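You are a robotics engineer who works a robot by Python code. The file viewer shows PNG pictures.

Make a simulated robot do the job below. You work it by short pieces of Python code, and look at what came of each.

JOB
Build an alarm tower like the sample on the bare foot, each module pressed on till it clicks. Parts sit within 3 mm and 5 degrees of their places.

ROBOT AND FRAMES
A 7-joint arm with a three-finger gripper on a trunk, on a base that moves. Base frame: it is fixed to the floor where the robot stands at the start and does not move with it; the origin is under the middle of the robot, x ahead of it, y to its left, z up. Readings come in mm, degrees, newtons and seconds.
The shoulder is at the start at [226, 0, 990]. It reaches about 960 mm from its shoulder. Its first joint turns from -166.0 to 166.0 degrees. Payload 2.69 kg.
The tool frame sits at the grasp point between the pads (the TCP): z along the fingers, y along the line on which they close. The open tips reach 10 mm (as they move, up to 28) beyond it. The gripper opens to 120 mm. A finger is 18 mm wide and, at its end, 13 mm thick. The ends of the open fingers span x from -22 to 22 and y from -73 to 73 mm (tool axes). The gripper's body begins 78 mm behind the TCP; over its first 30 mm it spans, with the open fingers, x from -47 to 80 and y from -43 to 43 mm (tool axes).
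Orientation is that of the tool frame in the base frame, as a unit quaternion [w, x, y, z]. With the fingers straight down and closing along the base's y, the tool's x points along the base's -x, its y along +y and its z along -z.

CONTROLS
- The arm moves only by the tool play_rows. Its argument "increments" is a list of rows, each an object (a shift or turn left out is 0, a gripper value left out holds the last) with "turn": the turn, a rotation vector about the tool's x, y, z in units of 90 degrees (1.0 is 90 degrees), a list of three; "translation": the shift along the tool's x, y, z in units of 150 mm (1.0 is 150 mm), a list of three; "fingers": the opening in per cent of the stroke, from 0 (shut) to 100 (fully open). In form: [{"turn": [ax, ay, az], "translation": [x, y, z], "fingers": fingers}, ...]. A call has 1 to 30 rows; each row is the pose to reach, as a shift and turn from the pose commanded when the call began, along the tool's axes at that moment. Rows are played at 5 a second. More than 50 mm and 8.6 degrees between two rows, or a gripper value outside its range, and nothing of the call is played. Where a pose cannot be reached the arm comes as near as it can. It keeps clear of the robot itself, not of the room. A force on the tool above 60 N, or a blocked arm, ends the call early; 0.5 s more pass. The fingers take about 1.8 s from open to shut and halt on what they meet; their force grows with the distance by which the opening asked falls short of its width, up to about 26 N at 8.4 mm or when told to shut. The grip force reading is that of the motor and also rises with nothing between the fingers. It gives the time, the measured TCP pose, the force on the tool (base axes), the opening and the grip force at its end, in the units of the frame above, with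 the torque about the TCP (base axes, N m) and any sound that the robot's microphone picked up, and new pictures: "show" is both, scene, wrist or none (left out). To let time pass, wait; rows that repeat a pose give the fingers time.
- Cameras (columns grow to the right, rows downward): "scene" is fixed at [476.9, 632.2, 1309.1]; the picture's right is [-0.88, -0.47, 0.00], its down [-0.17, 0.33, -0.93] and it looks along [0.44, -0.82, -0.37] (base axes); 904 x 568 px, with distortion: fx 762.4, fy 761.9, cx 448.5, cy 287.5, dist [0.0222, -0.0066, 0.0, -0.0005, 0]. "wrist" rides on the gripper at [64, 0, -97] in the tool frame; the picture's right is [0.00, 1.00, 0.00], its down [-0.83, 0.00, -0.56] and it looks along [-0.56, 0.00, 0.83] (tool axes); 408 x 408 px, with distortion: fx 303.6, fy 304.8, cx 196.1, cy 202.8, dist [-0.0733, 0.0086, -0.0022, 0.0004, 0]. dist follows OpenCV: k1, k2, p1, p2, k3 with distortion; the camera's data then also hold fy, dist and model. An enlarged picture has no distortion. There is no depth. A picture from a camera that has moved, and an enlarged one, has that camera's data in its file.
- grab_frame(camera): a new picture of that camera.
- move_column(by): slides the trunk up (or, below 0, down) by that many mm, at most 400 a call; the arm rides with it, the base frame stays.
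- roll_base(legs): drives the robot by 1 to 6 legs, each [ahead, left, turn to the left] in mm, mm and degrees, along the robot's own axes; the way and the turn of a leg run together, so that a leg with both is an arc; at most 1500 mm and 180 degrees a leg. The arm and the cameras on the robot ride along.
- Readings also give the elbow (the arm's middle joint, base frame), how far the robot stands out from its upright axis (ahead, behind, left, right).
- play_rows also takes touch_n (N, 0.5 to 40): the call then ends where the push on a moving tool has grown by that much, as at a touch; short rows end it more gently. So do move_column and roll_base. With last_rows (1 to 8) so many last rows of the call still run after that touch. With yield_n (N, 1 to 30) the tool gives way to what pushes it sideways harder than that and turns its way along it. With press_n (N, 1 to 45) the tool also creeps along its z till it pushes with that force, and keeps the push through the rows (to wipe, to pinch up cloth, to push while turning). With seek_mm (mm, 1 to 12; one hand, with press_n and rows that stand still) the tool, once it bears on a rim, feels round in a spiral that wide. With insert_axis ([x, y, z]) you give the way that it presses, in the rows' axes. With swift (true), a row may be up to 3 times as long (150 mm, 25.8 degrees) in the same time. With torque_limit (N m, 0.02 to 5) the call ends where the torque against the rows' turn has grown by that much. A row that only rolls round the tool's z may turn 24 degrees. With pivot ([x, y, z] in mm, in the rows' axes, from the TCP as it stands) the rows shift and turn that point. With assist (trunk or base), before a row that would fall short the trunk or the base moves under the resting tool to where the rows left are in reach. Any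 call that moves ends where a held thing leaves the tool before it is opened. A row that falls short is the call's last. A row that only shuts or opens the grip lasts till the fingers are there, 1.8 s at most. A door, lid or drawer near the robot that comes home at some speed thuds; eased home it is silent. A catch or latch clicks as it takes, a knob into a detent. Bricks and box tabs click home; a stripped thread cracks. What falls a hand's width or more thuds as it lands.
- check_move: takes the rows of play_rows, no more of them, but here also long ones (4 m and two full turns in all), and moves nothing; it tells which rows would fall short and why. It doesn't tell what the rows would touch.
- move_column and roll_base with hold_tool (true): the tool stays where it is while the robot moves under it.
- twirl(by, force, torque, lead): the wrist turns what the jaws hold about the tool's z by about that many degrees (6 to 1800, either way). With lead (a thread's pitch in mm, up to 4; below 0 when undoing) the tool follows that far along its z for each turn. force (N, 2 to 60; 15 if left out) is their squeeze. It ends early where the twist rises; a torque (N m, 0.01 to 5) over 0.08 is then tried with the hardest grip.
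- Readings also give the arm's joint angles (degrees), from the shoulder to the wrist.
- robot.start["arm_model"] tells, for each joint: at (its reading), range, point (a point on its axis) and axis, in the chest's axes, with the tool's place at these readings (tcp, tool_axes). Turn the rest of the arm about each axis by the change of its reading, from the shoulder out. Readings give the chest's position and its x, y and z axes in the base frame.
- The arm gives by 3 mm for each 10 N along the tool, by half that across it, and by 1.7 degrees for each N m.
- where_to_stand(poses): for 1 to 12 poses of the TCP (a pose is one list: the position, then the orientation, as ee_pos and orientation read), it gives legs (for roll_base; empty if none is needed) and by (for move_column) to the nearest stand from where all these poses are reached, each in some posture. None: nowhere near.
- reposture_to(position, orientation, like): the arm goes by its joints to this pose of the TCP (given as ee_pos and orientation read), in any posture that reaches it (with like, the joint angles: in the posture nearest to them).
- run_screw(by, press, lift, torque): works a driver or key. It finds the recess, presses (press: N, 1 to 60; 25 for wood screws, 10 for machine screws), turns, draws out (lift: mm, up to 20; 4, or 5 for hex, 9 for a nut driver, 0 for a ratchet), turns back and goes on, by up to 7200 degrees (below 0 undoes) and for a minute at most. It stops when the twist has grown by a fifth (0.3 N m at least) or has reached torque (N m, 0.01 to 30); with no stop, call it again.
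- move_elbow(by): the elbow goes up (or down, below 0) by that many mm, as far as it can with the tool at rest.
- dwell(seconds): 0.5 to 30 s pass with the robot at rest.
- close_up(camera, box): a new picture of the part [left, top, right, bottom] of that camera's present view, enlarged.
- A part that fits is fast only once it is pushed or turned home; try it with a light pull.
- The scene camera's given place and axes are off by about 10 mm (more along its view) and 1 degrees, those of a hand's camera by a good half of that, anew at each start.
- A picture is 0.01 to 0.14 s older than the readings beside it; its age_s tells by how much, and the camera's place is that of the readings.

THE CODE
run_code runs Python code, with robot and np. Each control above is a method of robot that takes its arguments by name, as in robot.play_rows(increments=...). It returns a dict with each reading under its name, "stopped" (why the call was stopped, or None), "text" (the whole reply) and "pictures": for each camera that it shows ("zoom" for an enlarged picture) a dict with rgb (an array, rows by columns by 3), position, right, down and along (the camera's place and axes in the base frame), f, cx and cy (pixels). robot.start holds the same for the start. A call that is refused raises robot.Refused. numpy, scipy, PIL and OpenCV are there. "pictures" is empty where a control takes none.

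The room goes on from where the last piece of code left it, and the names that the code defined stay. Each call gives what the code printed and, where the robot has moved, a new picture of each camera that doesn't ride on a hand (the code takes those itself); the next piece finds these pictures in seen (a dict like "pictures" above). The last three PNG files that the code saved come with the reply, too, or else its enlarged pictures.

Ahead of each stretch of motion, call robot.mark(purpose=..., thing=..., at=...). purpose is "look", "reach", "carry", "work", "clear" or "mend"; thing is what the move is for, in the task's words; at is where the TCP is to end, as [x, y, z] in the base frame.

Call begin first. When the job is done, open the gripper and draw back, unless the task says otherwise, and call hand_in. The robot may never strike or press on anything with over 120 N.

Request:
begin()

```text
The code runs in /workdir/runs/start0.
t: 0.0
ee_pos: [530.2, -50.1, 1090.2]
orientation: [0.001, 0.0, 1.0, -0.001]
ft_force: [-0.5, 0.4, 0.1]
ft_torque: [-0.02, -0.01, 0.01]
opening: 119.8
grasp_force: 0.1
joint angles: [-55.4, 112.7, 47.2, 113.1, 48.4, 115.2, 103.6]
elbow: [428.7, 250.6, 1152.5]
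trunk travel left (down, up): [-567.0, 46.0]
robot x, y, heading: [2.3, -0.9, 0.1]
stands out: [578.0, 306.0, 320.0, 306.0]
chest position: [124.8, 0.2, 989.7]
chest axes: [[1.0, 0.0, 0.0], [0.0, 1.0, 0.0], [0.0, 0.0, 1.0]]
at 0 s; pictures: scene
```

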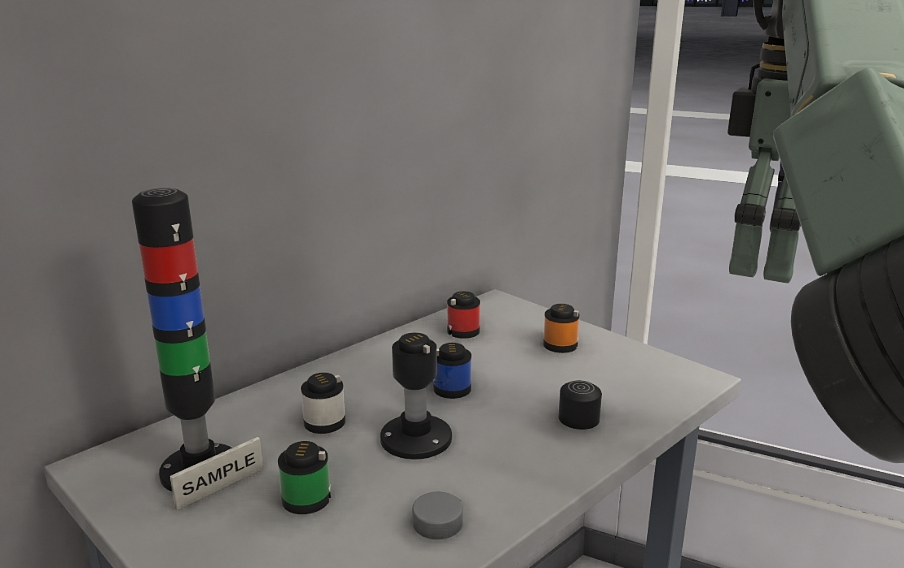

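```python
from PIL import Image
import os
print(robot.start.keys())
print(robot.start['arm_model'])
for k,v in robot.start['pictures'].items():
    print(k,{a:b for a,b in v.items() if a!='rgb'})
def save(p,name):
    Image.fromarray(np.asarray(p['rgb']).astype(np.uint8)).save(name)
def cu(cam,box,name):
    r=robot.close_up(camera=cam,box=box)
    p=r['pictures']['zoom']
    save(p,name)
    print(name,p['rgb'].shape,{a:b for a,b in p.items() if a!='rgb'})
    return p
z1=cu('scene',[100,170,280,350],'z1.png')
z2=cu('scene',[120,340,300,520],'z2.png')
z3=cu('scene',[360,280,520,470],'z3.png')
```

```text
dict_keys(['stopped', 'text', 't', 'ee_pos', 'orientation', 'ft_force', 'ft_torque', 'opening', 'grasp_force', 'joint angles', 'elbow', 'trunk travel left (down, up)', 'robot x, y, heading', 'stands out', 'chest position', 'chest axes', 'pictures', 'arm_model'])
{'at': [-55.37, 112.66, 47.19, 113.13, 48.41, 115.16, 103.6], 'range': [[-164.0, 164.0], [-66.0, 124.0], [-147.0, 147.0], [2.0, 147.0], [-164.0, 164.0], [-115.0, 115.0], [-172.0, 172.0]], 'point': [[100.0, 0.0, 100.0], [100.0, 0.0, 0.0], [156.6, 82.0, 41.6], [304.8, 251.0, 160.8], [352.6, 165.6, 231.0], [404.6, -49.8, 335.2], [404.6, -49.8, 265.2]], 'axis': [[0.0, 0.0, -1.0], [0.8228, -0.5683, 0.0], [0.5244, 0.7593, 0.3852], [0.7198, -0.1537, -0.677], [0.2123, -0.8797, 0.4254], [0.9721, 0.2346, -0.0001], [-0.0001, -0.0003, -1.0]], 'slides': [False, False, False, False, False, False, False], 'tcp': [404.6, -49.8, 99.8], 'tool_axes': [[-1.0, 0.0005, 0.0001], [0.0005, 1.0, -0.0003], [-0.0001, -0.0003, -1.0]]}
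scene {'position': array([ 476.9,  632.2, 1309.1]), 'right': array([-0.8817, -0.4717,  0.    ]), 'down': array([-0.1744,  0.326 , -0.9291]), 'along': array([ 0.4383, -0.8192, -0.3698]), 'f': 762.4, 'cx': 448.5, 'cy': 287.5, 'fy': 761.9, 'dist': array([ 0.0222, -0.0066,  0.    , -0.0005,  0.    ]), 'model': 'radial', 'age_s': 0.125}
wrist {'position': array([ 466.2,  -51.4, 1186.8]), 'right': array([-0.0044,  1.    , -0.0012]), 'down': array([0.8318, 0.0043, 0.5552]), 'along': array([ 0.5552,  0.0015, -0.8318]), 'f': 303.6, 'cx': 196.1, 'cy': 202.8, 'fy': 304.8, 'dist': array([-0.0733,  0.0086, -0.0022,  0.0004,  0.    ]), 'model': 'radial', 'age_s': 0.027}
z1.png (571, 904, 3) {'position': array([ 476.9,  632.2, 1309.1]), 'right': array([-0.8817, -0.4717,  0.    ]), 'down': array([-0.1744,  0.326 , -0.9291]), 'along': array([ 0.4383, -0.8192, -0.3698]), 'f': 2419.5, 'cx': 1269.1, 'cy': 372.4, 'age_s': 0.125}
z2.png (571, 904, 3) {'position': array([ 476.9,  632.2, 1309.1]), 'right': array([-0.8817, -0.4717,  0.    ]), 'down': array([-0.1744,  0.326 , -0.9291]), 'along': array([ 0.4383, -0.8192, -0.3698]), 'f': 2420.6, 'cx': 1206.0, 'cy': -166.1, 'age_s': 0.125}
z3.png (571, 904, 3) {'position': array([ 476.9,  632.2, 1309.1]), 'right': array([-0.8817, -0.4717,  0.    ]), 'down': array([-0.1744,  0.326 , -0.9291]), 'along': array([ 0.4383, -0.8192, -0.3698]), 'f': 2290.5, 'cx': 477.4, 'cy': 22.6, 'age_s': 0.125}
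at 0 s; pictures: z1.png, z2.png, z3.png
```

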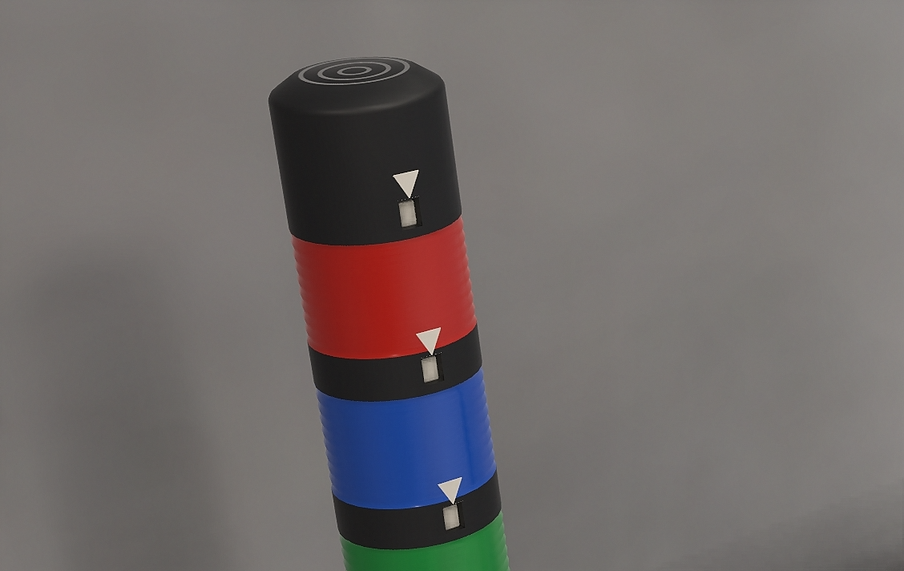

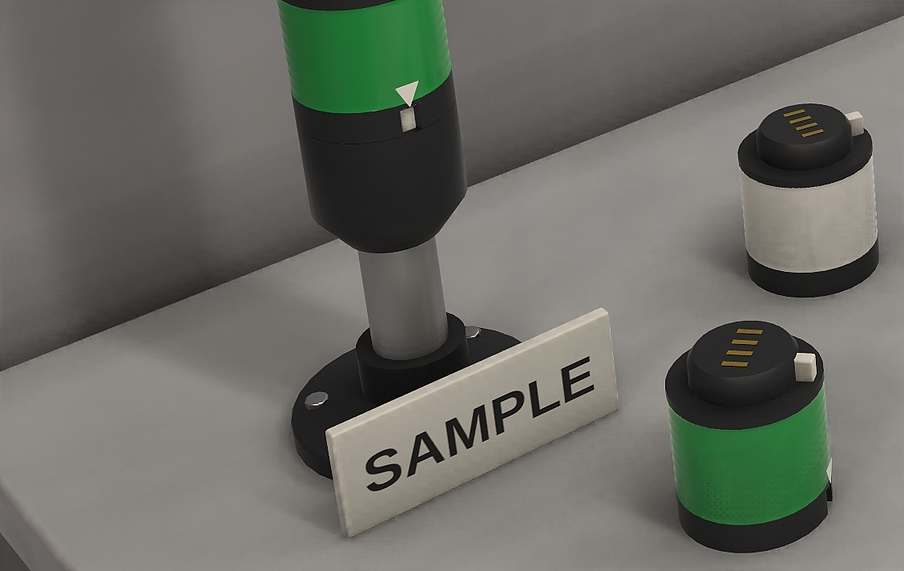

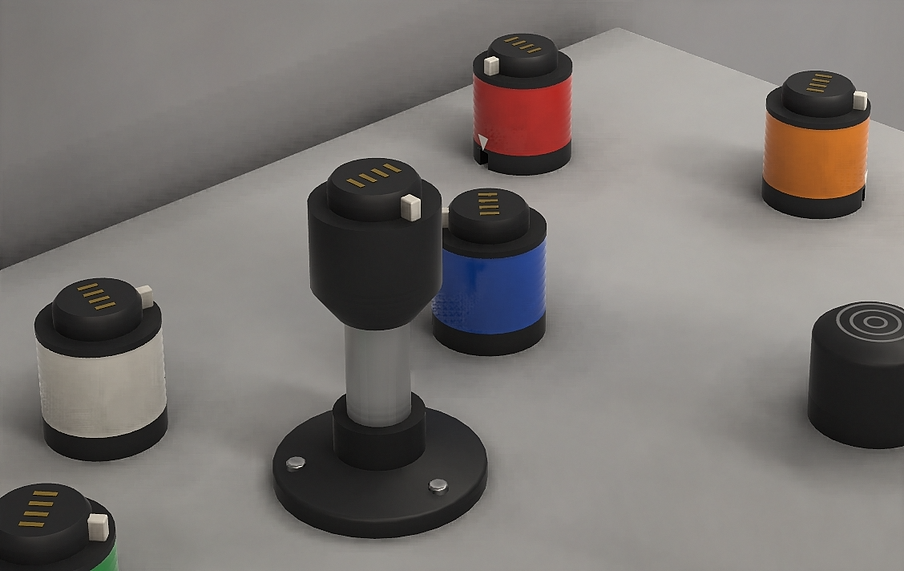

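```python
w0=robot.grab_frame(camera='wrist')['pictures']['wrist']
Image.fromarray(w0['rgb']).resize((816,816),Image.LANCZOS).save('w0.png')
z4=cu('scene',[510,355,660,450],'z4.png')
z5=cu('scene',[370,465,520,560],'z5.png')
```

```text
z4.png (571, 904, 3) {'position': array([ 476.9,  632.2, 1309.1]), 'right': array([-0.8817, -0.4717,  0.    ]), 'down': array([-0.1744,  0.326 , -0.9291]), 'along': array([ 0.4383, -0.8192, -0.3698]), 'f': 4578.9, 'cx': -366.7, 'cy': -405.1, 'age_s': 0.125}
z5.png (571, 904, 3) {'position': array([ 476.9,  632.2, 1309.1]), 'right': array([-0.8817, -0.4717,  0.    ]), 'down': array([-0.1744,  0.326 , -0.9291]), 'along': array([ 0.4383, -0.8192, -0.3698]), 'f': 4598.5, 'cx': 472.9, 'cy': -1069.9, 'age_s': 0.125}
at 0 s; pictures: w0.png, z4.png, z5.png
```

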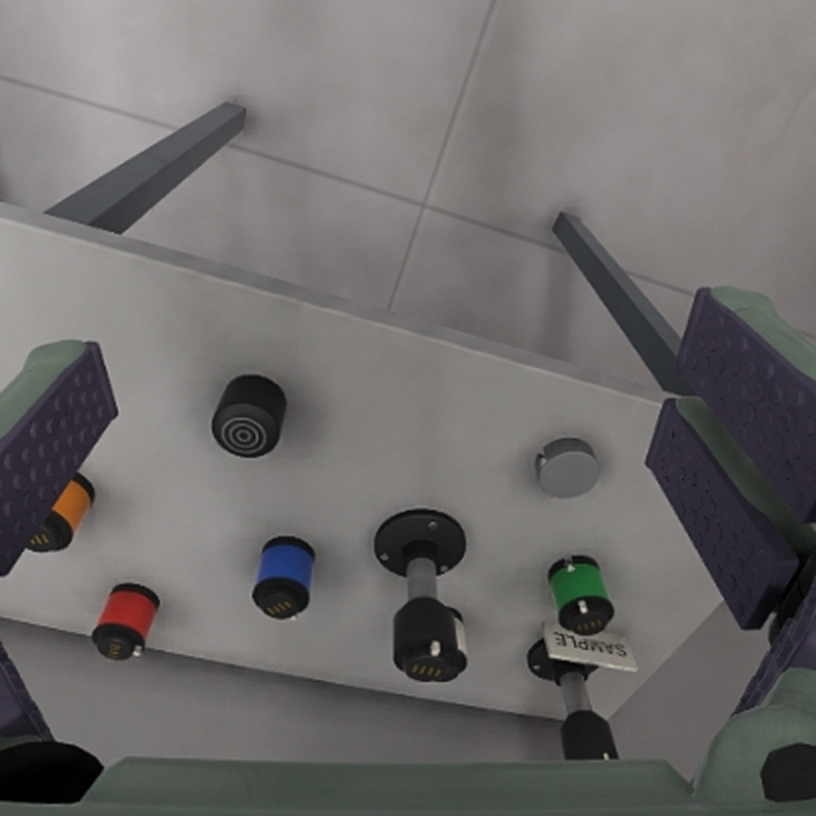

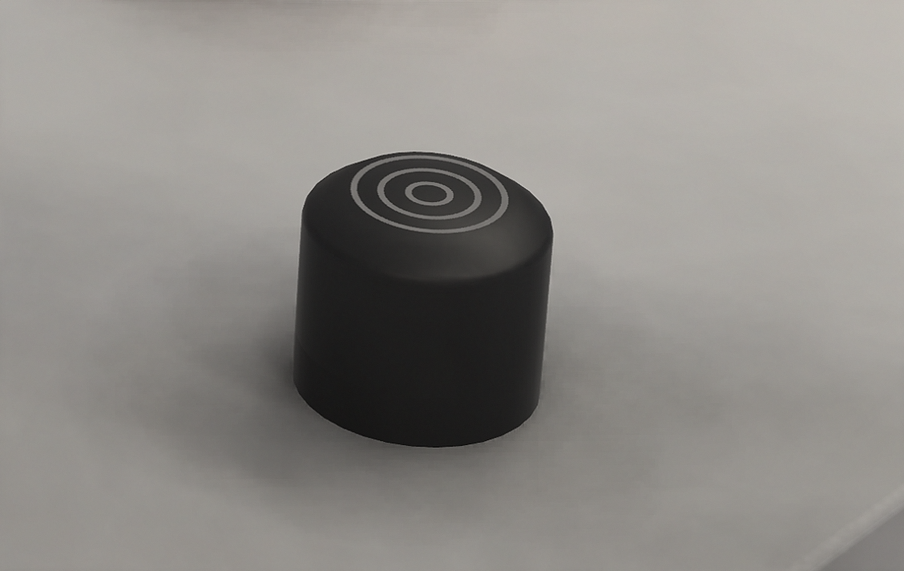

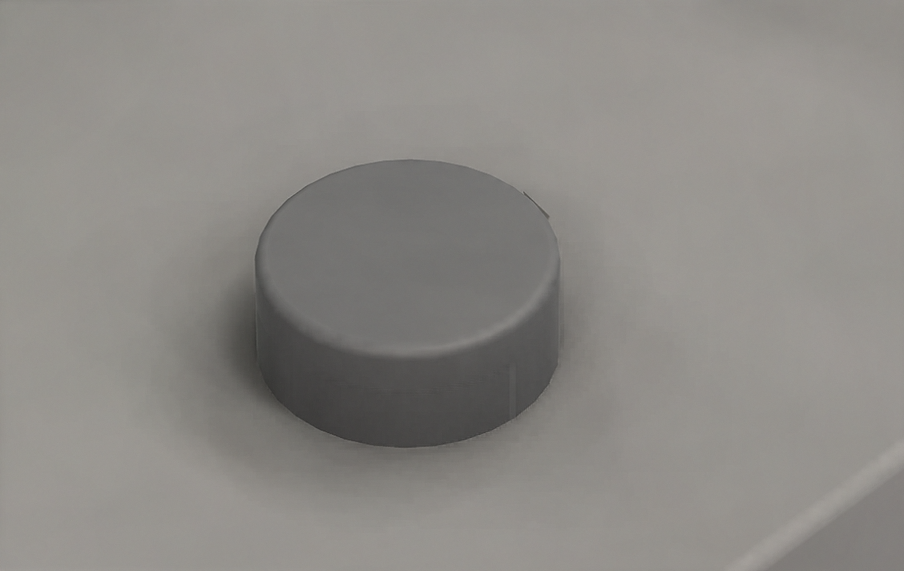

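```python
wz1=cu('wrist',[170,210,330,370],'wz1.png')
wz2=cu('wrist',[30,180,190,340],'wz2.png')
wz3=cu('wrist',[90,172,160,242],'wz3.png')
```

```text
wz1.png (408, 408, 3) {'position': array([ 466.2,  -51.4, 1186.8]), 'right': array([-0.0044,  1.    , -0.0012]), 'down': array([0.8318, 0.0043, 0.5552]), 'along': array([ 0.5552,  0.0015, -0.8318]), 'f': 744.2, 'cx': 66.0, 'cy': -17.7, 'age_s': 0.027}
wz2.png (408, 408, 3) {'position': array([ 466.2,  -51.4, 1186.8]), 'right': array([-0.0044,  1.    , -0.0012]), 'down': array([0.8318, 0.0043, 0.5552]), 'along': array([ 0.5552,  0.0015, -0.8318]), 'f': 741.8, 'cx': 422.8, 'cy': 57.7, 'age_s': 0.027}
wz3.png (408, 408, 3) {'position': array([ 466.2,  -51.4, 1186.8]), 'right': array([-0.0044,  1.    , -0.0012]), 'down': array([0.8318, 0.0043, 0.5552]), 'along': array([ 0.5552,  0.0015, -0.8318]), 'f': 1741.5, 'cx': 615.2, 'cy': 178.9, 'age_s': 0.027}
at 0 s; pictures: wz1.png, wz2.png, wz3.png
```

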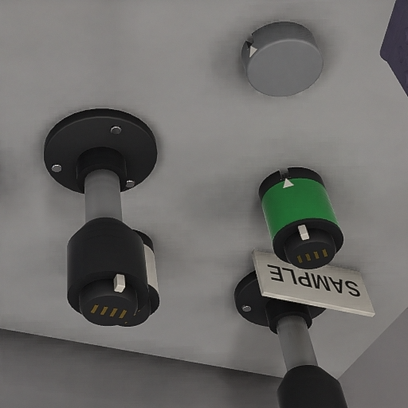

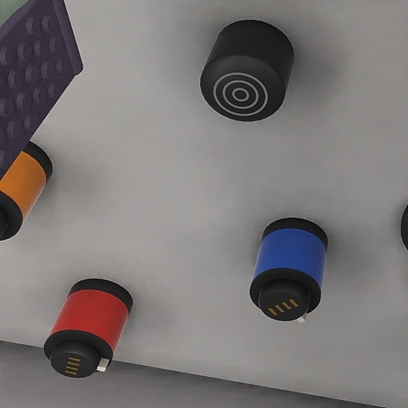

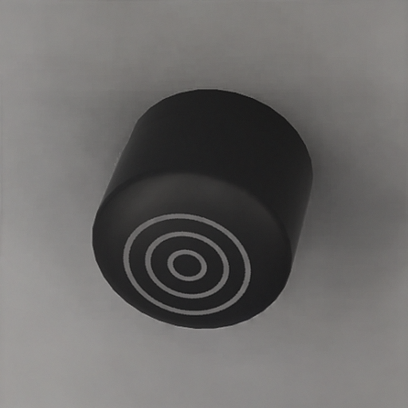

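```python
import cv2
from scipy.spatial.transform import Rotation as Rot
def ray(p,u,v):
    f=p['f']; fy=p.get('fy',f)
    if 'dist' in p and p.get('dist') is not None:
        K=np.array([[f,0,p['cx']],[0,fy,p['cy']],[0,0,1.]])
        x,y=cv2.undistortPoints(np.array([[[u,v]]],float),K,np.array(p['dist'],float))[0,0]
    else:
        x=(u-p['cx'])/f; y=(v-p['cy'])/fy
    d=x*np.array(p['right'])+y*np.array(p['down'])+np.array(p['along'])
    return np.array(p['position'],float),d/np.linalg.norm(d)
def proj(p,X):
    X=np.atleast_2d(np.array(X,float))-p['position']
    c=np.stack([X@p['right'],X@p['down'],X@p['along']],1)
    f=p['f']; fy=p.get('fy',f)
    if 'dist' in p and p.get('dist') is not None:
        K=np.array([[f,0,p['cx']],[0,fy,p['cy']],[0,0,1.]])
        return cv2.projectPoints(c,np.zeros(3),np.zeros(3),K,np.array(p['dist'],float))[0][:,0]
    return np.stack([p['cx']+f*c[:,0]/c[:,2],p['cy']+fy*c[:,1]/c[:,2]],1)
def tri(obs):
    A=np.zeros((3,3));b=np.zeros(3);rs=[]
    for p,u,v in obs:
        o,d=ray(p,u,v);M=np.eye(3)-np.outer(d,d);A+=M;b+=M@o;rs.append((o,M))
    X=np.linalg.solve(A,b)
    return X,[round(float(np.linalg.norm(M@(X-o))),2) for o,M in rs]
def onz(p,u,v,z):
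    o,d=ray(p,u,v);return o+d*(z-o[2])/d[2]
np.set_printoptions(precision=2,suppress=True)
print('buzz top',tri([(z4,429,194),(wz3,187,265)]))
print('foot top',tri([(z3,374,175),(wz1,109,311)]))
print('green top',tri([(z2,742,348),(wz1,313,255)]))
print('blue top',tri([(z3,489,204),(wz2,283,306)]))
print('red top',tri([(z3,523,45),(wz2,72,365)]))
print('screw',tri([(z3,438,485),(wz1,116,130)]))
print('screw2',tri([(z3,295,462),(wz1,130,183)]))
print('cap',tri([(z5,408,254),(wz1,285,67)]))
```

```text
buzz top (array([ 714.21, -152.13,  858.11]), [3.07, 3.07])
foot top (array([869.49, -25.74, 937.6 ]), [6.22, 6.22])
green top (array([915.38, 121.69, 864.97]), [5.81, 5.81])
blue top (array([ 883.62, -144.23,  871.28]), [5.98, 5.98])
red top (array([ 947.85, -301.37,  874.07]), [7.05, 7.05])
screw (array([837.98, -16.36, 820.51]), [4.53, 4.53])
screw2 (array([893.88,  -3.86, 819.7 ]), [5.57, 5.57])
cap (array([776.97,  88.73, 824.38]), [3.92, 3.92])
at 0 s; pictures: none, as the robot has not moved
```

```python
S0=robot.start['pictures']['scene']
def zoom_at(cam,u,v,zoom=6):
    W,H=(904,568) if cam=='scene' else (408,408)
    w,h=W/zoom,H/zoom
    l=min(max(u-w/2,0),W-w); t=min(max(v-h/2,0),H-h)
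    return robot.close_up(camera=cam,box=[float(l),float(t),float(l+w),float(t+h)])['pictures']['zoom']
sz={}
for n,(u,v) in dict(foot=(414,365),green=(304,477),blue=(453,369),red=(463,314),white=(323,402),orange=(562,327),footbase=(416,430)).items():
    sz[n]=zoom_at('scene',u,v)
sz['buzz']=z4; sz['cap']=z5
for n in ['foot','green','blue']: save(sz[n],'s_%s.png'%n)
```

```text
at 0 s; pictures: s_foot.png, s_green.png, s_blue.png
```

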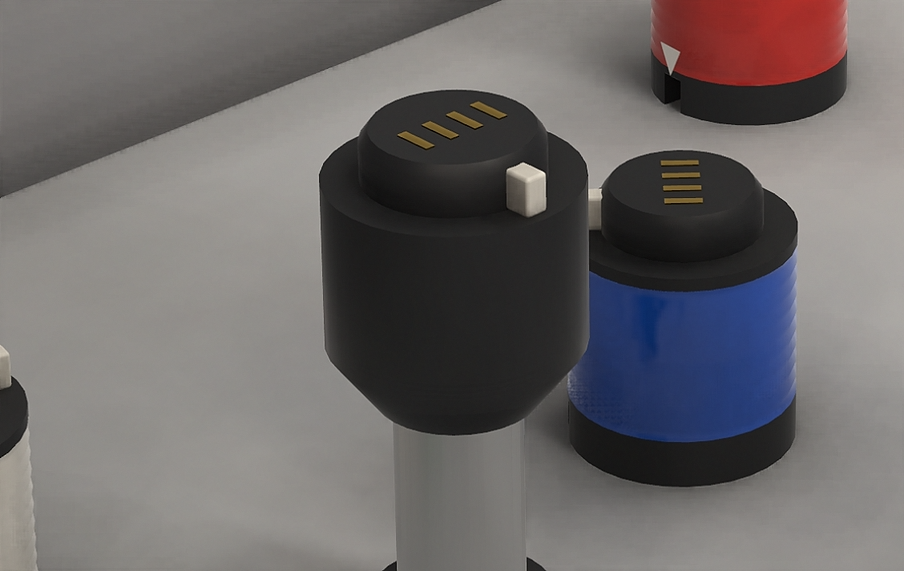

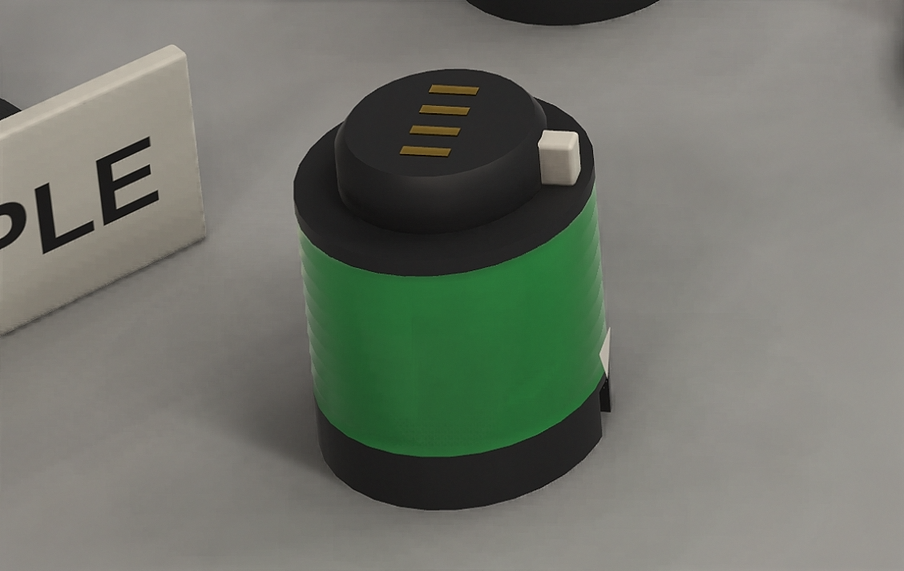

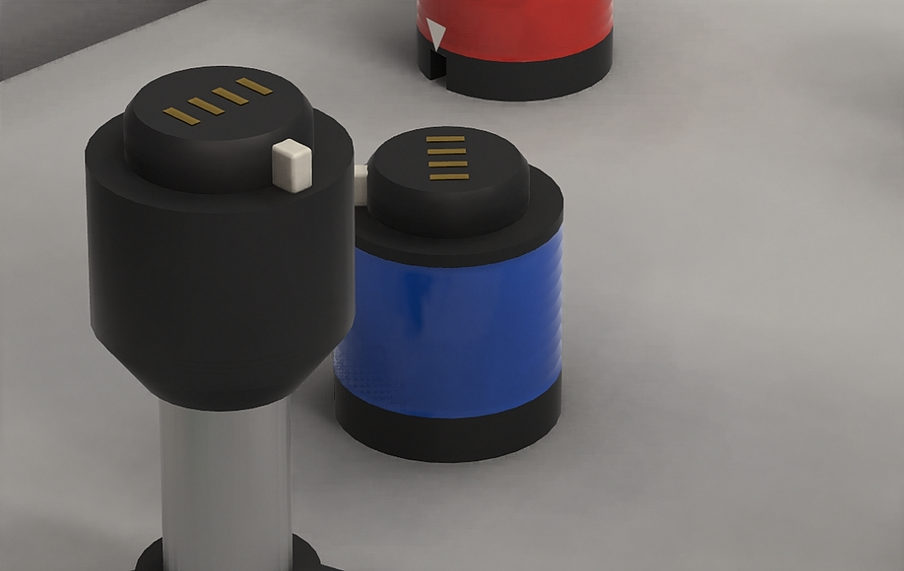

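```python
from scipy import ndimage as ndi
P0=dict(foot=[869.5,-25.7,937.6],green=[915.4,121.7,865],blue=[883.6,-144.2,871.3],red=[947.9,-301.4,874],buzz=[714.2,-152.1,858.1],cap=[777,88.7,824.4])
def strips(p,uv=None,rad=None,minarea=15):
    im=p['rgb'].astype(float)
    R,G,B=im[...,0],im[...,1],im[...,2]
    s=(R+G)/2-B
    m=(s>22)&(G>0.62*R)&(G<0.95*R)&(B<0.62*R)
    lab,n=ndi.label(m)
    out=[]
    for i in range(1,n+1):
        ys,xs=np.nonzero(lab==i)
        if len(xs)<minarea or len(xs)>20000: continue
        c=np.array([xs.mean(),ys.mean()])
        if uv is not None and np.linalg.norm(c-uv)>rad: continue
        out.append((c,len(xs)))
    out.sort(key=lambda t:-t[1]); out=out[:4]
    if len(out)<2: return np.zeros((0,2)),[]
    C=np.array([o[0] for o in out]); d=np.linalg.svd(C-C.mean(0))[2][0]
    idx=np.argsort(C@d)
    return C[idx],[out[i][1] for i in idx]
for n in ['foot','green','blue','red']:
    uv=proj(sz[n],P0[n])[0]
    C,a=strips(sz[n],uv,110)
    X=np.array([onz(sz[n],*c,P0[n][2]) for c in C]); d=X[3]-X[0]
    print(n,C.ravel(),a,np.linalg.norm(d),np.degrees(np.arctan2(d[1],d[0]))+90)
wA={}
for n in ['foot','green','blue','red','buzz','cap']:
    uv=proj(w0,np.array(P0[n])-[0,0,15])[0]
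    wA[n]=zoom_at('wrist',*uv)
    if n in('buzz','cap'): continue
    C,a=strips(wA[n],proj(wA[n],P0[n])[0],90)
    X=np.array([onz(wA[n],*c,P0[n][2]) for c in C]); d=X[3]-X[0]
    print(n,C.ravel(),a,np.linalg.norm(d),np.degrees(np.arctan2(d[1],d[0]))+90)
def mosaic(ps,name,cols=3):
    ims=[p['rgb'] if isinstance(p,dict) else p for p in ps]
    while len(ims)%cols: ims.append(np.zeros_like(ims[0]))
    Image.fromarray(np.vstack([np.hstack(ims[i:i+cols]) for i in range(0,len(ims),cols)]).astype(np.uint8)).save(name)
mosaic(list(wA.values()),'m.png')
for uv in [(45,466),(496,290),(741,379),(489,567)]: print(onz(S0,*uv,812))
```

```text
foot [415.62 139.67 439.8  129.44 463.77 119.29 487.91 109.44] [261, 251, 251, 253] 18.5234162904126 -16.573403376392193
green [424.93 150.6  434.3  130.01 444.43 109.41 453.44  89.35] [414, 422, 390, 394] 18.510284863474865 23.24516155808473
blue [444.86 138.43 446.35 151.02 447.76 163.51 448.2  176.24] [213, 207, 225, 204] 18.418160217639542 210.13681520319466
red [477.93 181.03 462.26 173.81 447.41 166.51 432.24 159.4 ] [132, 133, 128, 131] 18.199702746492157 66.16245319051535
foot [173.75 223.03 195.95 226.95 217.96 231.05 239.93 235.1 ] [169, 172, 170, 166] 17.097041897775647 163.22523081077162
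green [241.52 217.76 222.03 222.56 202.62 227.55 183.29 232.25] [119, 117, 115, 110] 17.455204353614725 23.499765403319557
blue [226.58 215.22 209.97 221.92 193.05 228.47 176.89 235.28] [153, 158, 150, 149] 17.13155046582544 30.722168592523616
red [203.09 204.65 200.33 214.72 197.42 224.73 194.39 234.44] [120, 121, 115, 116] 16.965862965089133 66.60032727114304
[1207.3   211.77  812.  ]
[ 987.26 -497.75  812.  ]
[ 559.67 -360.49  812.  ]
[706.47 124.38 812.  ]
at 0 s; pictures: m.png
```

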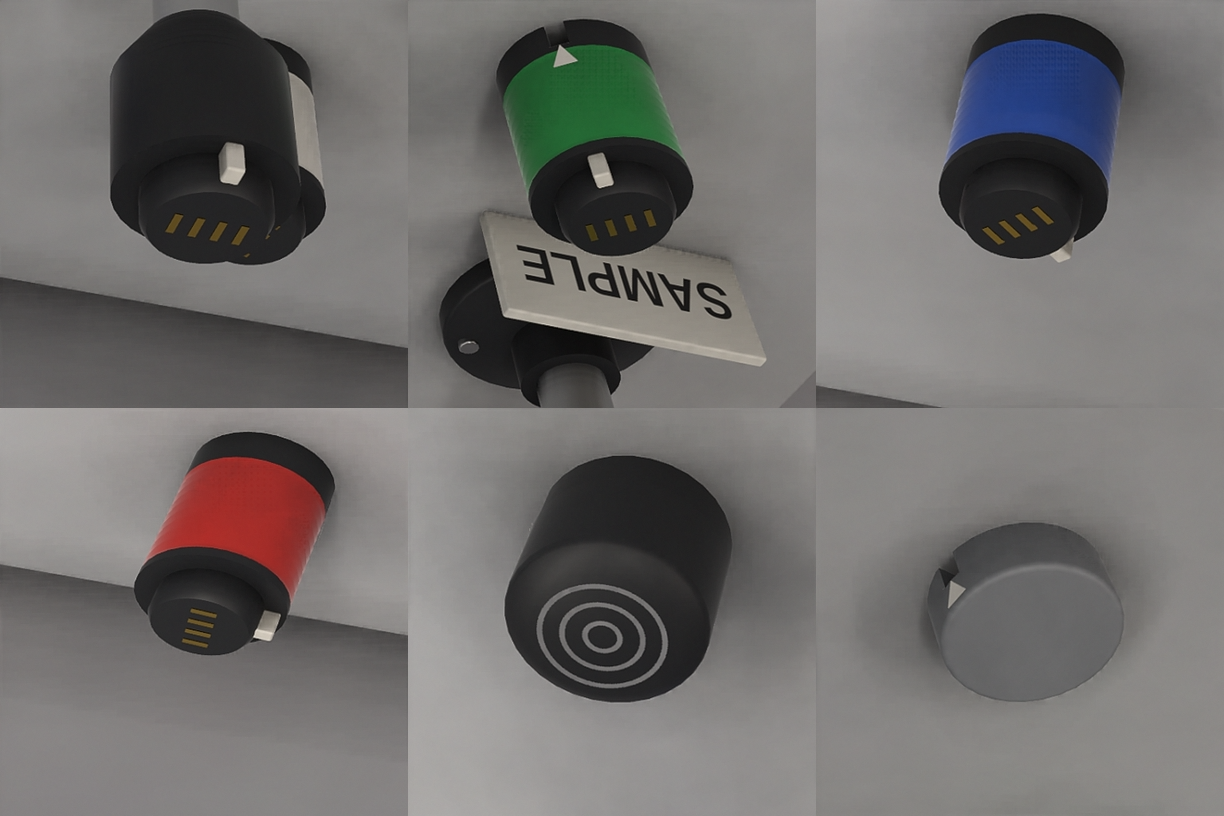

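```python
zc=zoom_at('scene',600,500,3); save(zc,'zc.png')
zg=zoom_at('scene',770,150,2); save(zg,'zg.png')
for n,uv in dict(sample=(197,468),signL=(178,508),signR=(262,468),white=(325,420),orange=(560,342),corner=(585,555)).items(): print(n,onz(S0,*uv,812 if n!='corner' else 0))
def Rtool(az):
    a=np.radians(az); x=np.array([np.cos(a),np.sin(a),0]); z=np.array([0,0,-1.]); return np.stack([x,np.cross(z,x),z],1)
def quat(R):
    q=Rot.from_matrix(R).as_quat(); return [float(q[3]),float(q[0]),float(q[1]),float(q[2])]
def Rq(q): return Rot.from_quat([q[1],q[2],q[3],q[0]]).as_matrix()
poses=[[915,122,840]+quat(Rtool(215)),[870,-26,960]+quat(Rtool(175)),[884,-144,840]+quat(Rtool(175)),[948,-301,840]+quat(Rtool(290)),[714,-152,835]+quat(Rtool(30)),[870,-26,1180]+quat(Rtool(250))]
print(robot.where_to_stand(poses=poses)['text'])
```

```text
sample [1056.48  136.62  812.  ]
signL [1022.28  196.46  812.  ]
signR [993.26 103.2  812.  ]
white [992.21 -10.1  812.  ]
orange [ 815.26 -353.33  812.  ]
corner [ 890.95 -854.57    0.  ]
legs: None
by: None
at 0 s; pictures: scene, zc.png, zg.png
```

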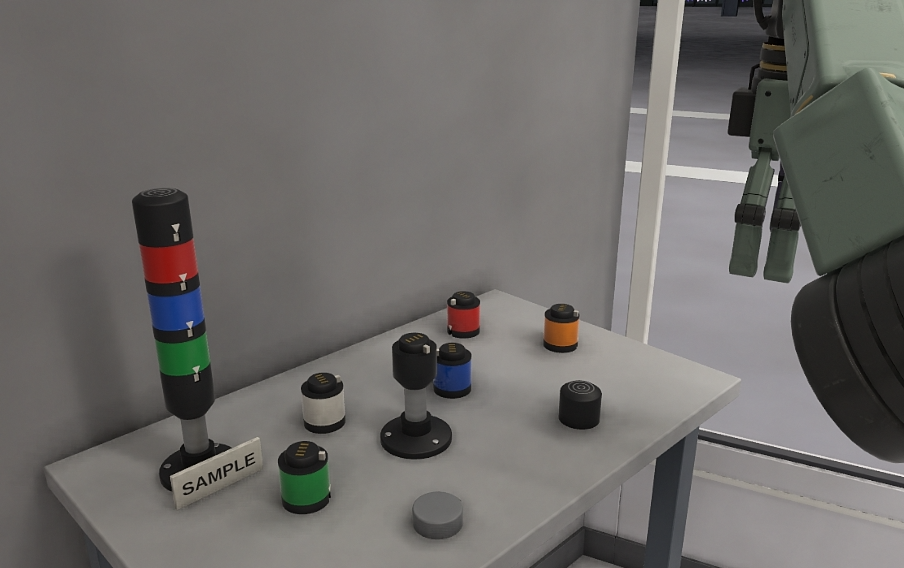

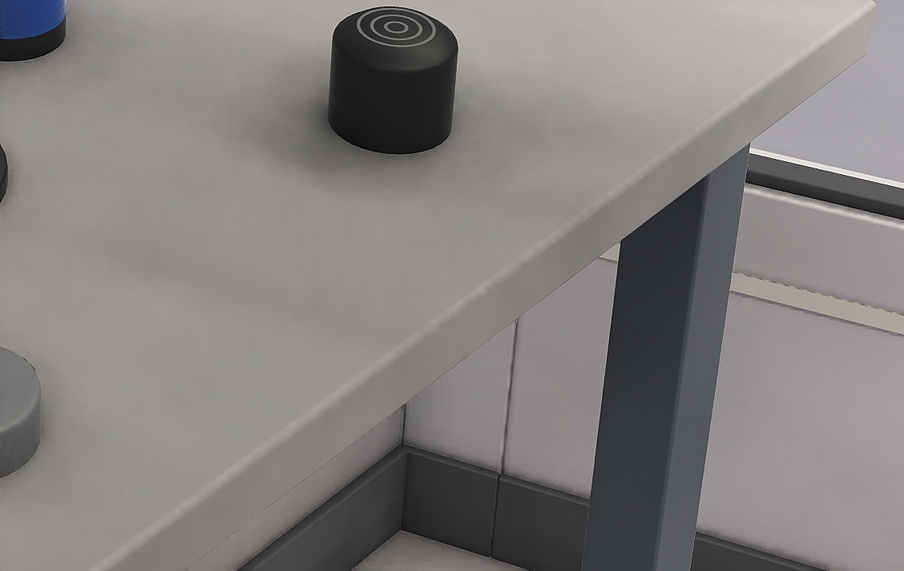

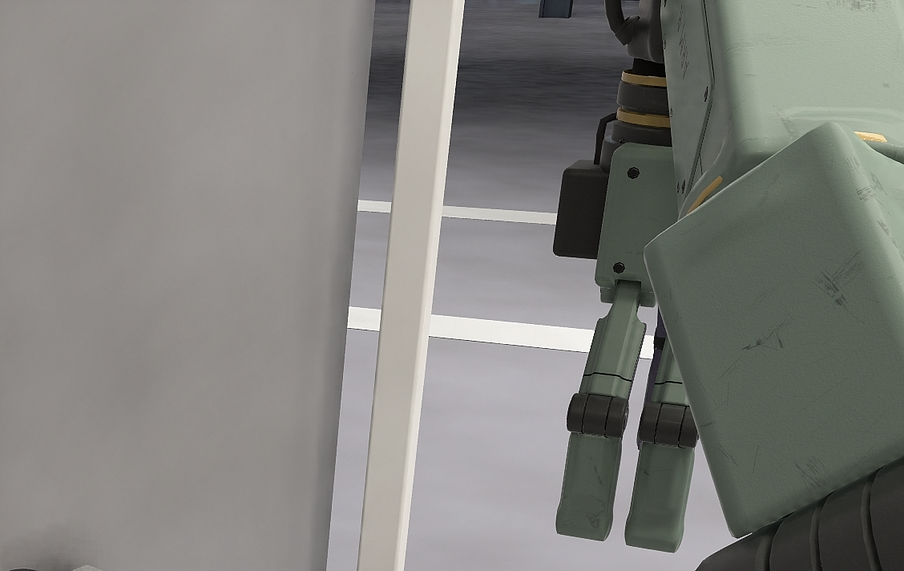

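```python
for i,p in enumerate(poses):
    print(i,p[:3],robot.where_to_stand(poses=[p])['text'].replace('\n',' '))
for idx in [(0,1),(0,1,2),(0,1,2,3),(0,1,2,3,4),(1,2,3),(4,5),(3,5),(1,2,3,4,5)]:
    print(idx,robot.where_to_stand(poses=[poses[i] for i in idx])['text'].replace('\n',' '))
```

```text
0 [915, 122, 840] legs: [[150.0, 0.0, 0.0]] by: 0.0
1 [870, -26, 960] legs: [[150.0, 0.0, 0.0]] by: 0.0
2 [884, -144, 840] legs: [[150.0, 0.0, 0.0]] by: 0.0
3 [948, -301, 840] legs: [[225.0, -75.0, 0.0]] by: 0.0
4 [714, -152, 835] legs: [] by: 0.0
5 [870, -26, 1180] legs: None by: None
(0, 1) legs: [[150.0, 0.0, 0.0]] by: 0.0
(0, 1, 2) legs: [[150.0, 0.0, 0.0]] by: 0.0
(0, 1, 2, 3) legs: [[225.0, -75.0, 0.0]] by: 0.0
(0, 1, 2, 3, 4) legs: [[225.0, -75.0, 0.0]] by: 0.0
(1, 2, 3) legs: [[225.0, -75.0, 0.0]] by: 0.0
(4, 5) legs: None by: None
(3, 5) legs: None by: None
(1, 2, 3, 4, 5) legs: None by: None
at 0 s; pictures: scene
```

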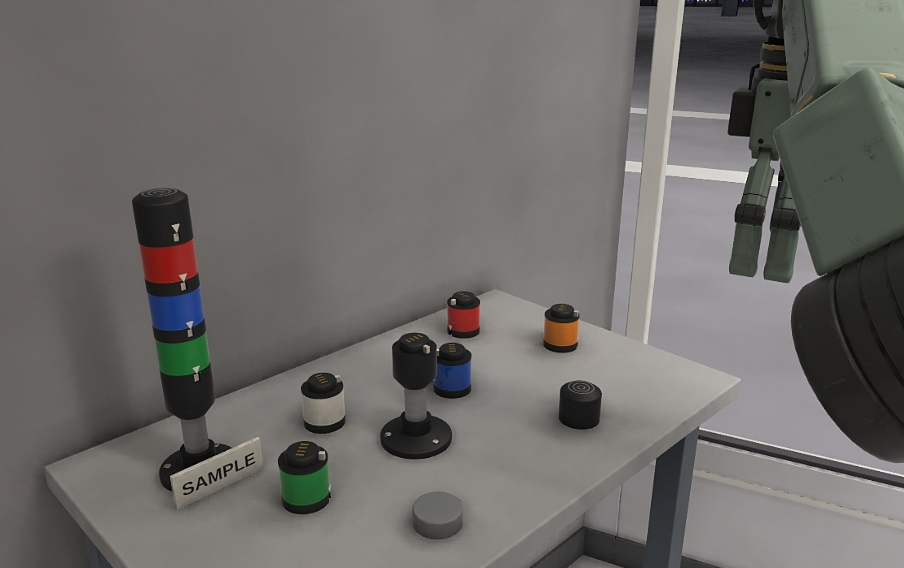

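```python
from scipy.optimize import least_squares, minimize
AM=robot.start['arm_model']
Q0=np.array(AM['at']); RNG=np.array(AM['range']); PT=np.array(AM['point']); AX=np.array(AM['axis']); AX=AX/np.linalg.norm(AX,axis=1)[:,None]
def fk(q,pts=False):
    R=np.eye(3);t=np.zeros(3);out=[]
    for i in range(7):
        out.append(R@PT[i]+t)
        Ri=Rot.from_rotvec(AX[i]*np.radians(q[i]-Q0[i])).as_matrix()
        t=t+R@(PT[i]-Ri@PT[i]); R=R@Ri
    p=R@np.array(AM['tcp'])+t; Rt=R@np.array(AM['tool_axes']).T
    return (p,Rt,np.array(out)) if pts else (p,Rt)
for d in [300,350,400,450,500,550,600]:
    cons=[{'type':'eq','fun':lambda q:np.r_[(fk(q)[0][:2]-[100+d,0])/100,fk(q)[1][:2,2]*3]}]
    r=minimize(lambda q:-fk(q)[0][2]/100,Q0*0.99,bounds=RNG,constraints=cons,method='SLSQP',options=dict(maxiter=500,ftol=1e-9))
    print(d,round(fk(r.x)[0][2]+990),r.x,fk(r.x,True)[2][3])
for z in [1100,1120,1140,1160]:
    print(z,robot.where_to_stand(poses=[[870,-26,z]+quat(Rtool(250))])['text'].replace('\n',' '), '|', robot.where_to_stand(poses=poses[:5]+[[870,-26,z]+quat(Rtool(250))])['text'].replace('\n',' '))
```

```text
300 1153 [-70.28 124.    45.94 104.13  41.1  115.   102.56] [219.92 259.43 221.62]
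350 1148 [-64.23 124.    52.61  97.82  46.62 115.   102.57] [249.77 245.75 219.04]
400 1143 [-57.98 124.    59.05  90.38  51.68 115.   102.57] [278.48 228.37 216.32]
450 1138 [-51.31 124.    65.44  81.6   56.31 115.   102.57] [306.46 206.45 213.43]
500 1133 [-43.88 124.    72.09  71.06  60.51 115.   102.58] [333.98 178.45 210.26]
550 1127 [-35.07 124.    79.75  57.83  64.18 115.   102.58] [361.32 141.   206.47]
600 1120 [-22.82 124.    91.51  38.71  66.13 115.   102.59] [389.21  83.42 200.49]
1100 legs: [[225.0, 0.0, 0.0]] by: 0.0 | legs: [[225.0, -75.0, 0.0]] by: 0.0
1120 legs: [[225.0, 0.0, 0.0]] by: 0.0 | legs: [[225.0, -75.0, 0.0]] by: 0.0
1140 legs: [[225.0, 0.0, 0.0]] by: 0.0 | legs: [[225.0, -75.0, 0.0]] by: 0.0
1160 legs: [[450.0, 75.0, 0.0]] by: 0.0 | legs: None by: None
at 0 s; pictures: scene
```

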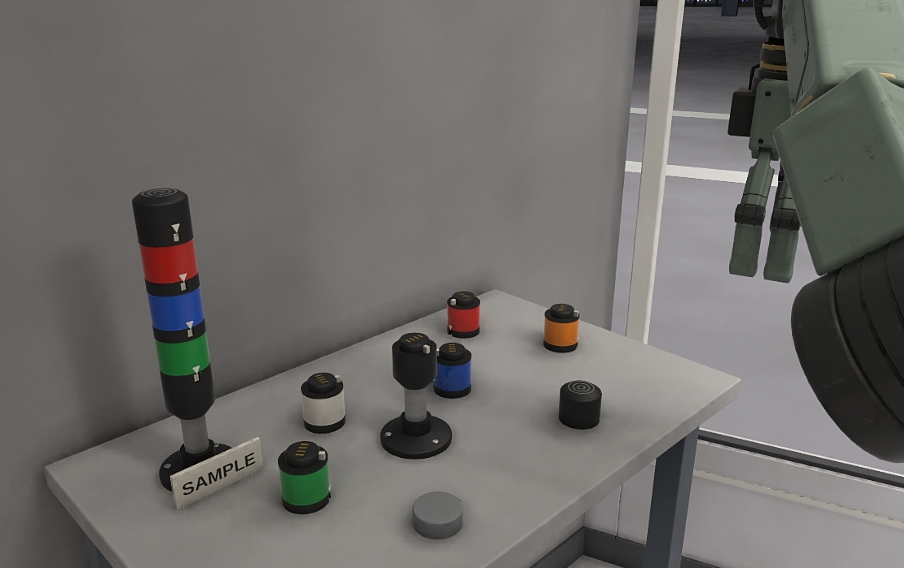

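```python
VIEWS={'A':dict(pics=wA,full=w0,ee=np.array(robot.start['ee_pos']),q=np.array(robot.start['orientation']))}
robot.mark(purpose='reach',thing='green module',at=[730,-100,1090])
r=robot.roll_base(legs=[[200,-50,0]])
print(r['text'])
last=r
def view(name,names,P=None,zoom=None,dz=15):
    P=P or P0
    g=robot.grab_frame(camera='wrist'); full=g['pictures']['wrist']
    pics={}
    for n in names:
        X=np.array(P[n],float)-[0,0,dz]
        uv=proj(full,X)[0]; dep=(X-full['position'])@full['along']
        if dep<20 or not(0<uv[0]<408 and 0<uv[1]<408): continue
        zz=zoom or float(np.clip(408/(95*303/dep),1.5,6))
        pics[n]=zoom_at('wrist',*uv,zz)
    VIEWS[name]=dict(pics=pics,full=full,ee=np.array(last['ee_pos']),q=np.array(last['orientation']))
    print(name,list(pics),full['position'],full['right'].tolist(),full['along'].tolist())
    mosaic([full]+list(pics.values()),'v_%s.png'%name)
    return g
g=view('B',['foot','green','blue','red','buzz','cap'])
print(g['text'])
```

```text
t: 1.9
ee_pos: [727.8, -100.0, 1090.3]
orientation: [0.001, 0.0, 1.0, -0.001]
ft_force: [0.2, 0.0, 0.5]
ft_torque: [0.01, 0.01, 0.03]
opening: 119.8
grasp_force: 0.0
joint angles: [-55.4, 112.7, 47.2, 113.1, 48.4, 115.2, 103.6]
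elbow: [626.7, 201.9, 1153.8]
trunk travel left (down, up): [-567.0, 46.0]
robot x, y, heading: [198.1, -50.5, -0.1]
stands out: [578.0, 306.0, 320.0, 306.0]
chest position: [323.1, -48.8, 989.8]
chest axes: [[1.0, -0.0001, -0.0004], [0.0001, 1.0, 0.0001], [0.0004, -0.0001, 1.0]]
B ['foot', 'green', 'blue', 'red', 'buzz', 'cap'] [ 663.7  -99.4 1187.8] [-0.0037, 1.0, -0.0003] [0.5554, 0.0019, -0.8316]
taken
at 2 s; pictures: scene, v_B.png
```

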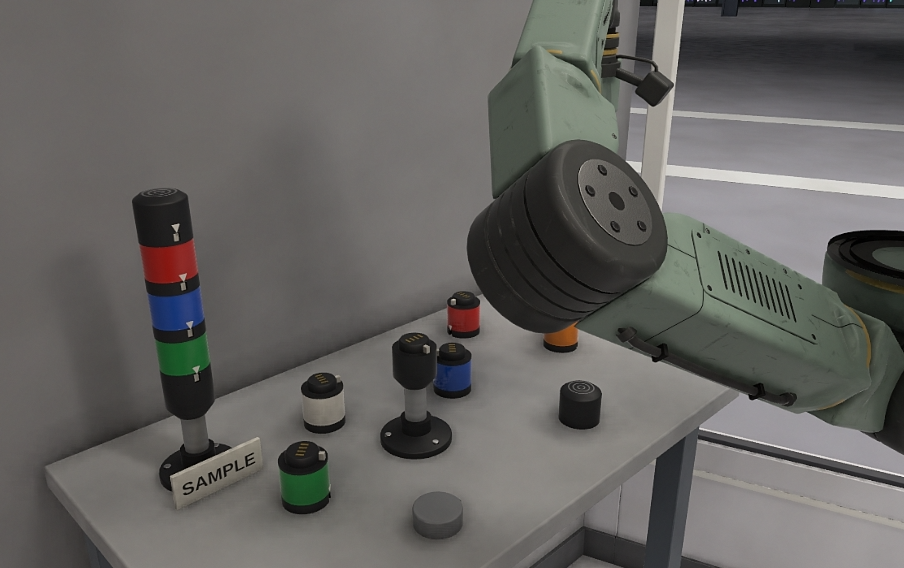

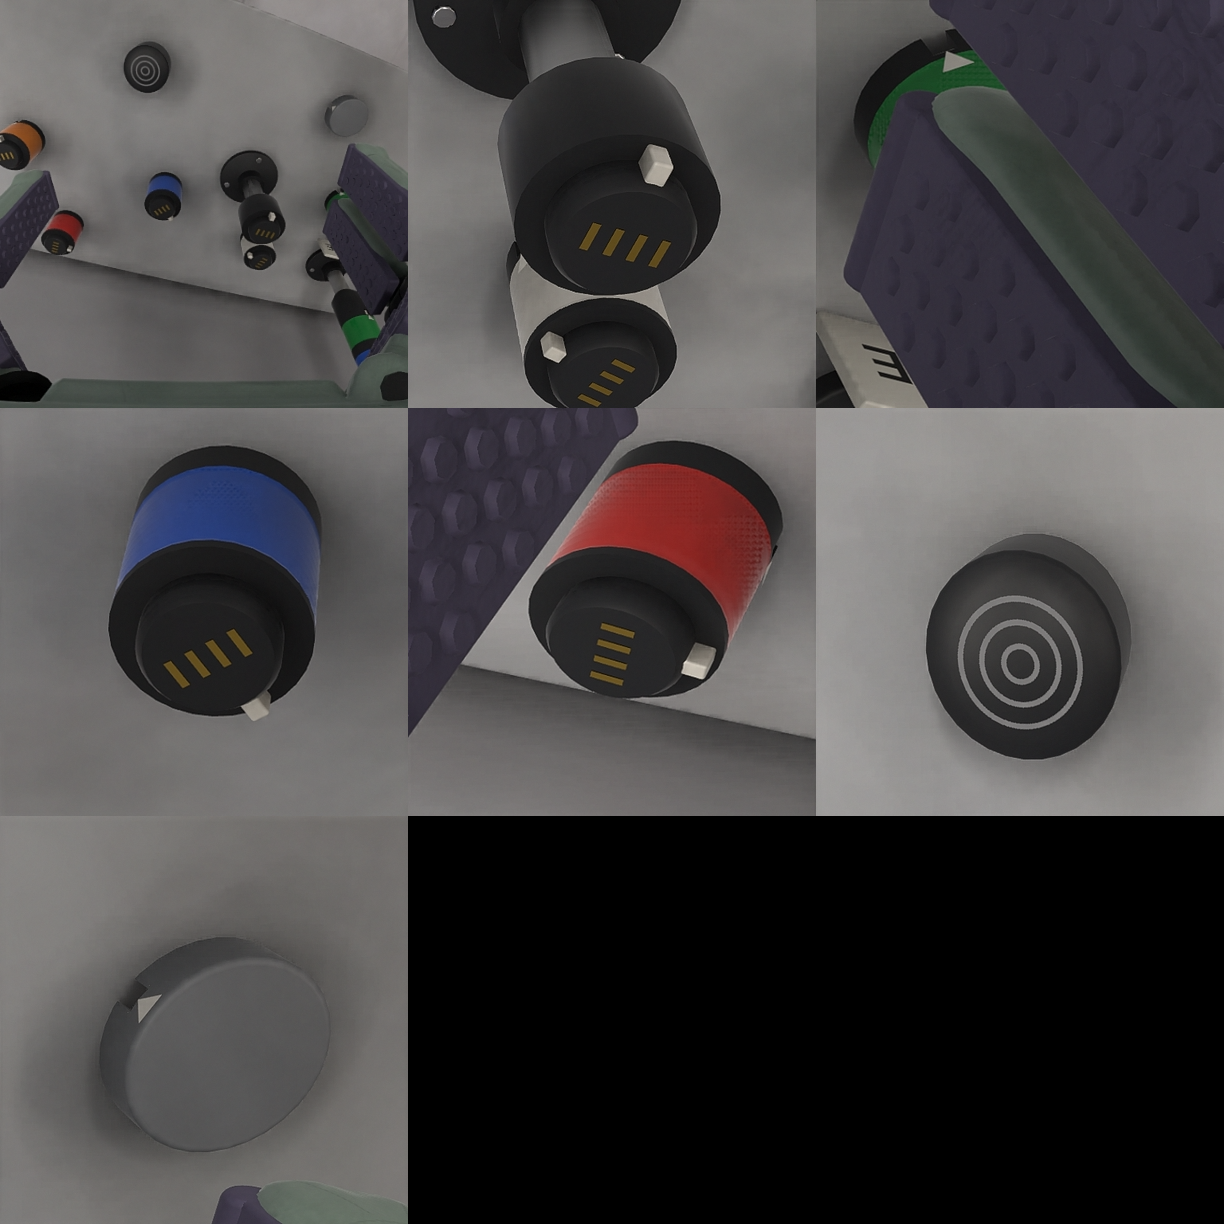

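```python
P0['white']=[985,-15,870]; P0['orange']=[815,-350,872]
YAW=dict(foot=163.3,green=203.3,blue=30.4,red=66.4,white=240.,orange=190.)
fullB=VIEWS['B']['full']
for n,uv in [('white',(259,255)),('orange',(34,146))]:
    VIEWS['B']['pics'][n]=zoom_at('wrist',*uv,6)
def ringc(p,uv,rad=200):
    im=p['rgb'].astype(float).mean(2)
    th=im-ndi.grey_opening(im,size=(15,15))
    lab,n=ndi.label(th>22); best=None;res=[]
    for i in range(1,n+1):
        ys,xs=np.nonzero(lab==i)
        if len(xs)<100: continue
        f=ndi.binary_fill_holes(lab==i)
        if f.sum()<1.3*len(xs): continue
        ys,xs=np.nonzero(f); c=np.array([xs.mean(),ys.mean()])
        if np.linalg.norm(c-uv)<rad: res.append((f.sum(),c))
    res.sort(key=lambda t:t[0]); return res
RC0=np.array([[0,1,0],[-0.8317,0,-0.5553],[-0.5553,0,0.8317]]).T; RC0=Rot.from_matrix(RC0).as_matrix(); TC0=np.array([64,0,-97.])
RS0=Rot.from_matrix(np.stack([S0['right'],S0['down'],S0['along']],1)).as_matrix(); TS0=np.array(S0['position'])
def strip_pts(c,yaw,sp=6.):
    a=np.radians(yaw+90); d=np.array([np.cos(a),np.sin(a),0]); return np.array(c)+np.outer(np.array([-1.5,-.5,.5,1.5])*sp,d)
def nrm(p,C): C=np.atleast_2d(C); return (C-[p['cx'],p['cy']])/p['f']
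OBS=[]
def add_obs(vname,n,p,X=None,yaw=None,rad=100):
    X=P0[n] if X is None else X
    uv=proj(p,X)[0]
    if n=='buzz':
        rr=ringc(p,uv); print(vname,n,[(a,c) for a,c in rr])
        if rr: OBS.append((vname,n,nrm(p,rr[0][1])))
    elif n in YAW:
        C,a=strips(p,uv,rad)
        ok=len(C)==4 and min(a)>0.7*max(a)
        if ok:
            pr=proj(p,strip_pts(X,YAW[n]))
            if (pr[3]-pr[0])@(C[3]-C[0])<0: C=C[::-1]
            OBS.append((vname,n,nrm(p,C)))
        print(vname,n,ok,a,C.mean(0)-uv if len(C) else None)
for n in ['foot','green','blue','red','white','orange','buzz']: add_obs('S',n,sz[n],rad=130)
for v in 'AB':
    for n,p in VIEWS[v]['pics'].items(): add_obs(v,n,p)
```

```text
S foot True [261, 251, 251, 253] [-14.01 -30.88]
S green True [414, 422, 390, 394] [-15.83 -32.36]
S blue True [213, 207, 225, 204] [-13.94 -26.38]
S red True [132, 133, 128, 131] [-11.28 -27.68]
S white True [264, 269, 261, 259] [-48.23   4.49]
S orange True [158, 163, 158, 158] [4.49 9.69]
S buzz [(np.int64(951), array([428.9 , 193.18])), (np.int64(4242), array([428.9 , 193.37])), (np.int64(9692), array([428.98, 193.61]))]
A foot True [169, 172, 170, 166] [  1.62 -26.61]
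A green True [119, 117, 115, 110] [ -1.39 -18.13]
A blue True [153, 158, 150, 149] [  3.52 -20.  ]
A red True [120, 121, 115, 116] [  8.46 -22.09]
A buzz [(np.int64(1063), array([193.99, 228.67])), (np.int64(4732), array([193.95, 228.24])), (np.int64(10789), array([193.78, 227.7 ]))]
B foot True [266, 265, 261, 260] [3.  1.9]
B green False [] None
B blue True [288, 282, 278, 278] [9.08 9.82]
B red True [245, 237, 231, 223] [20.29  4.03]
B buzz [(np.int64(1288), array([203.98, 255.61])), (np.int64(5773), array([203.92, 255.01])), (np.int64(13218), array([203.83, 253.99]))]
B white True [212, 212, 211, 204] [ 48.62 -11.39]
B orange False [] None
at 2 s; pictures: 061_zoom.png, 062_zoom.png
```

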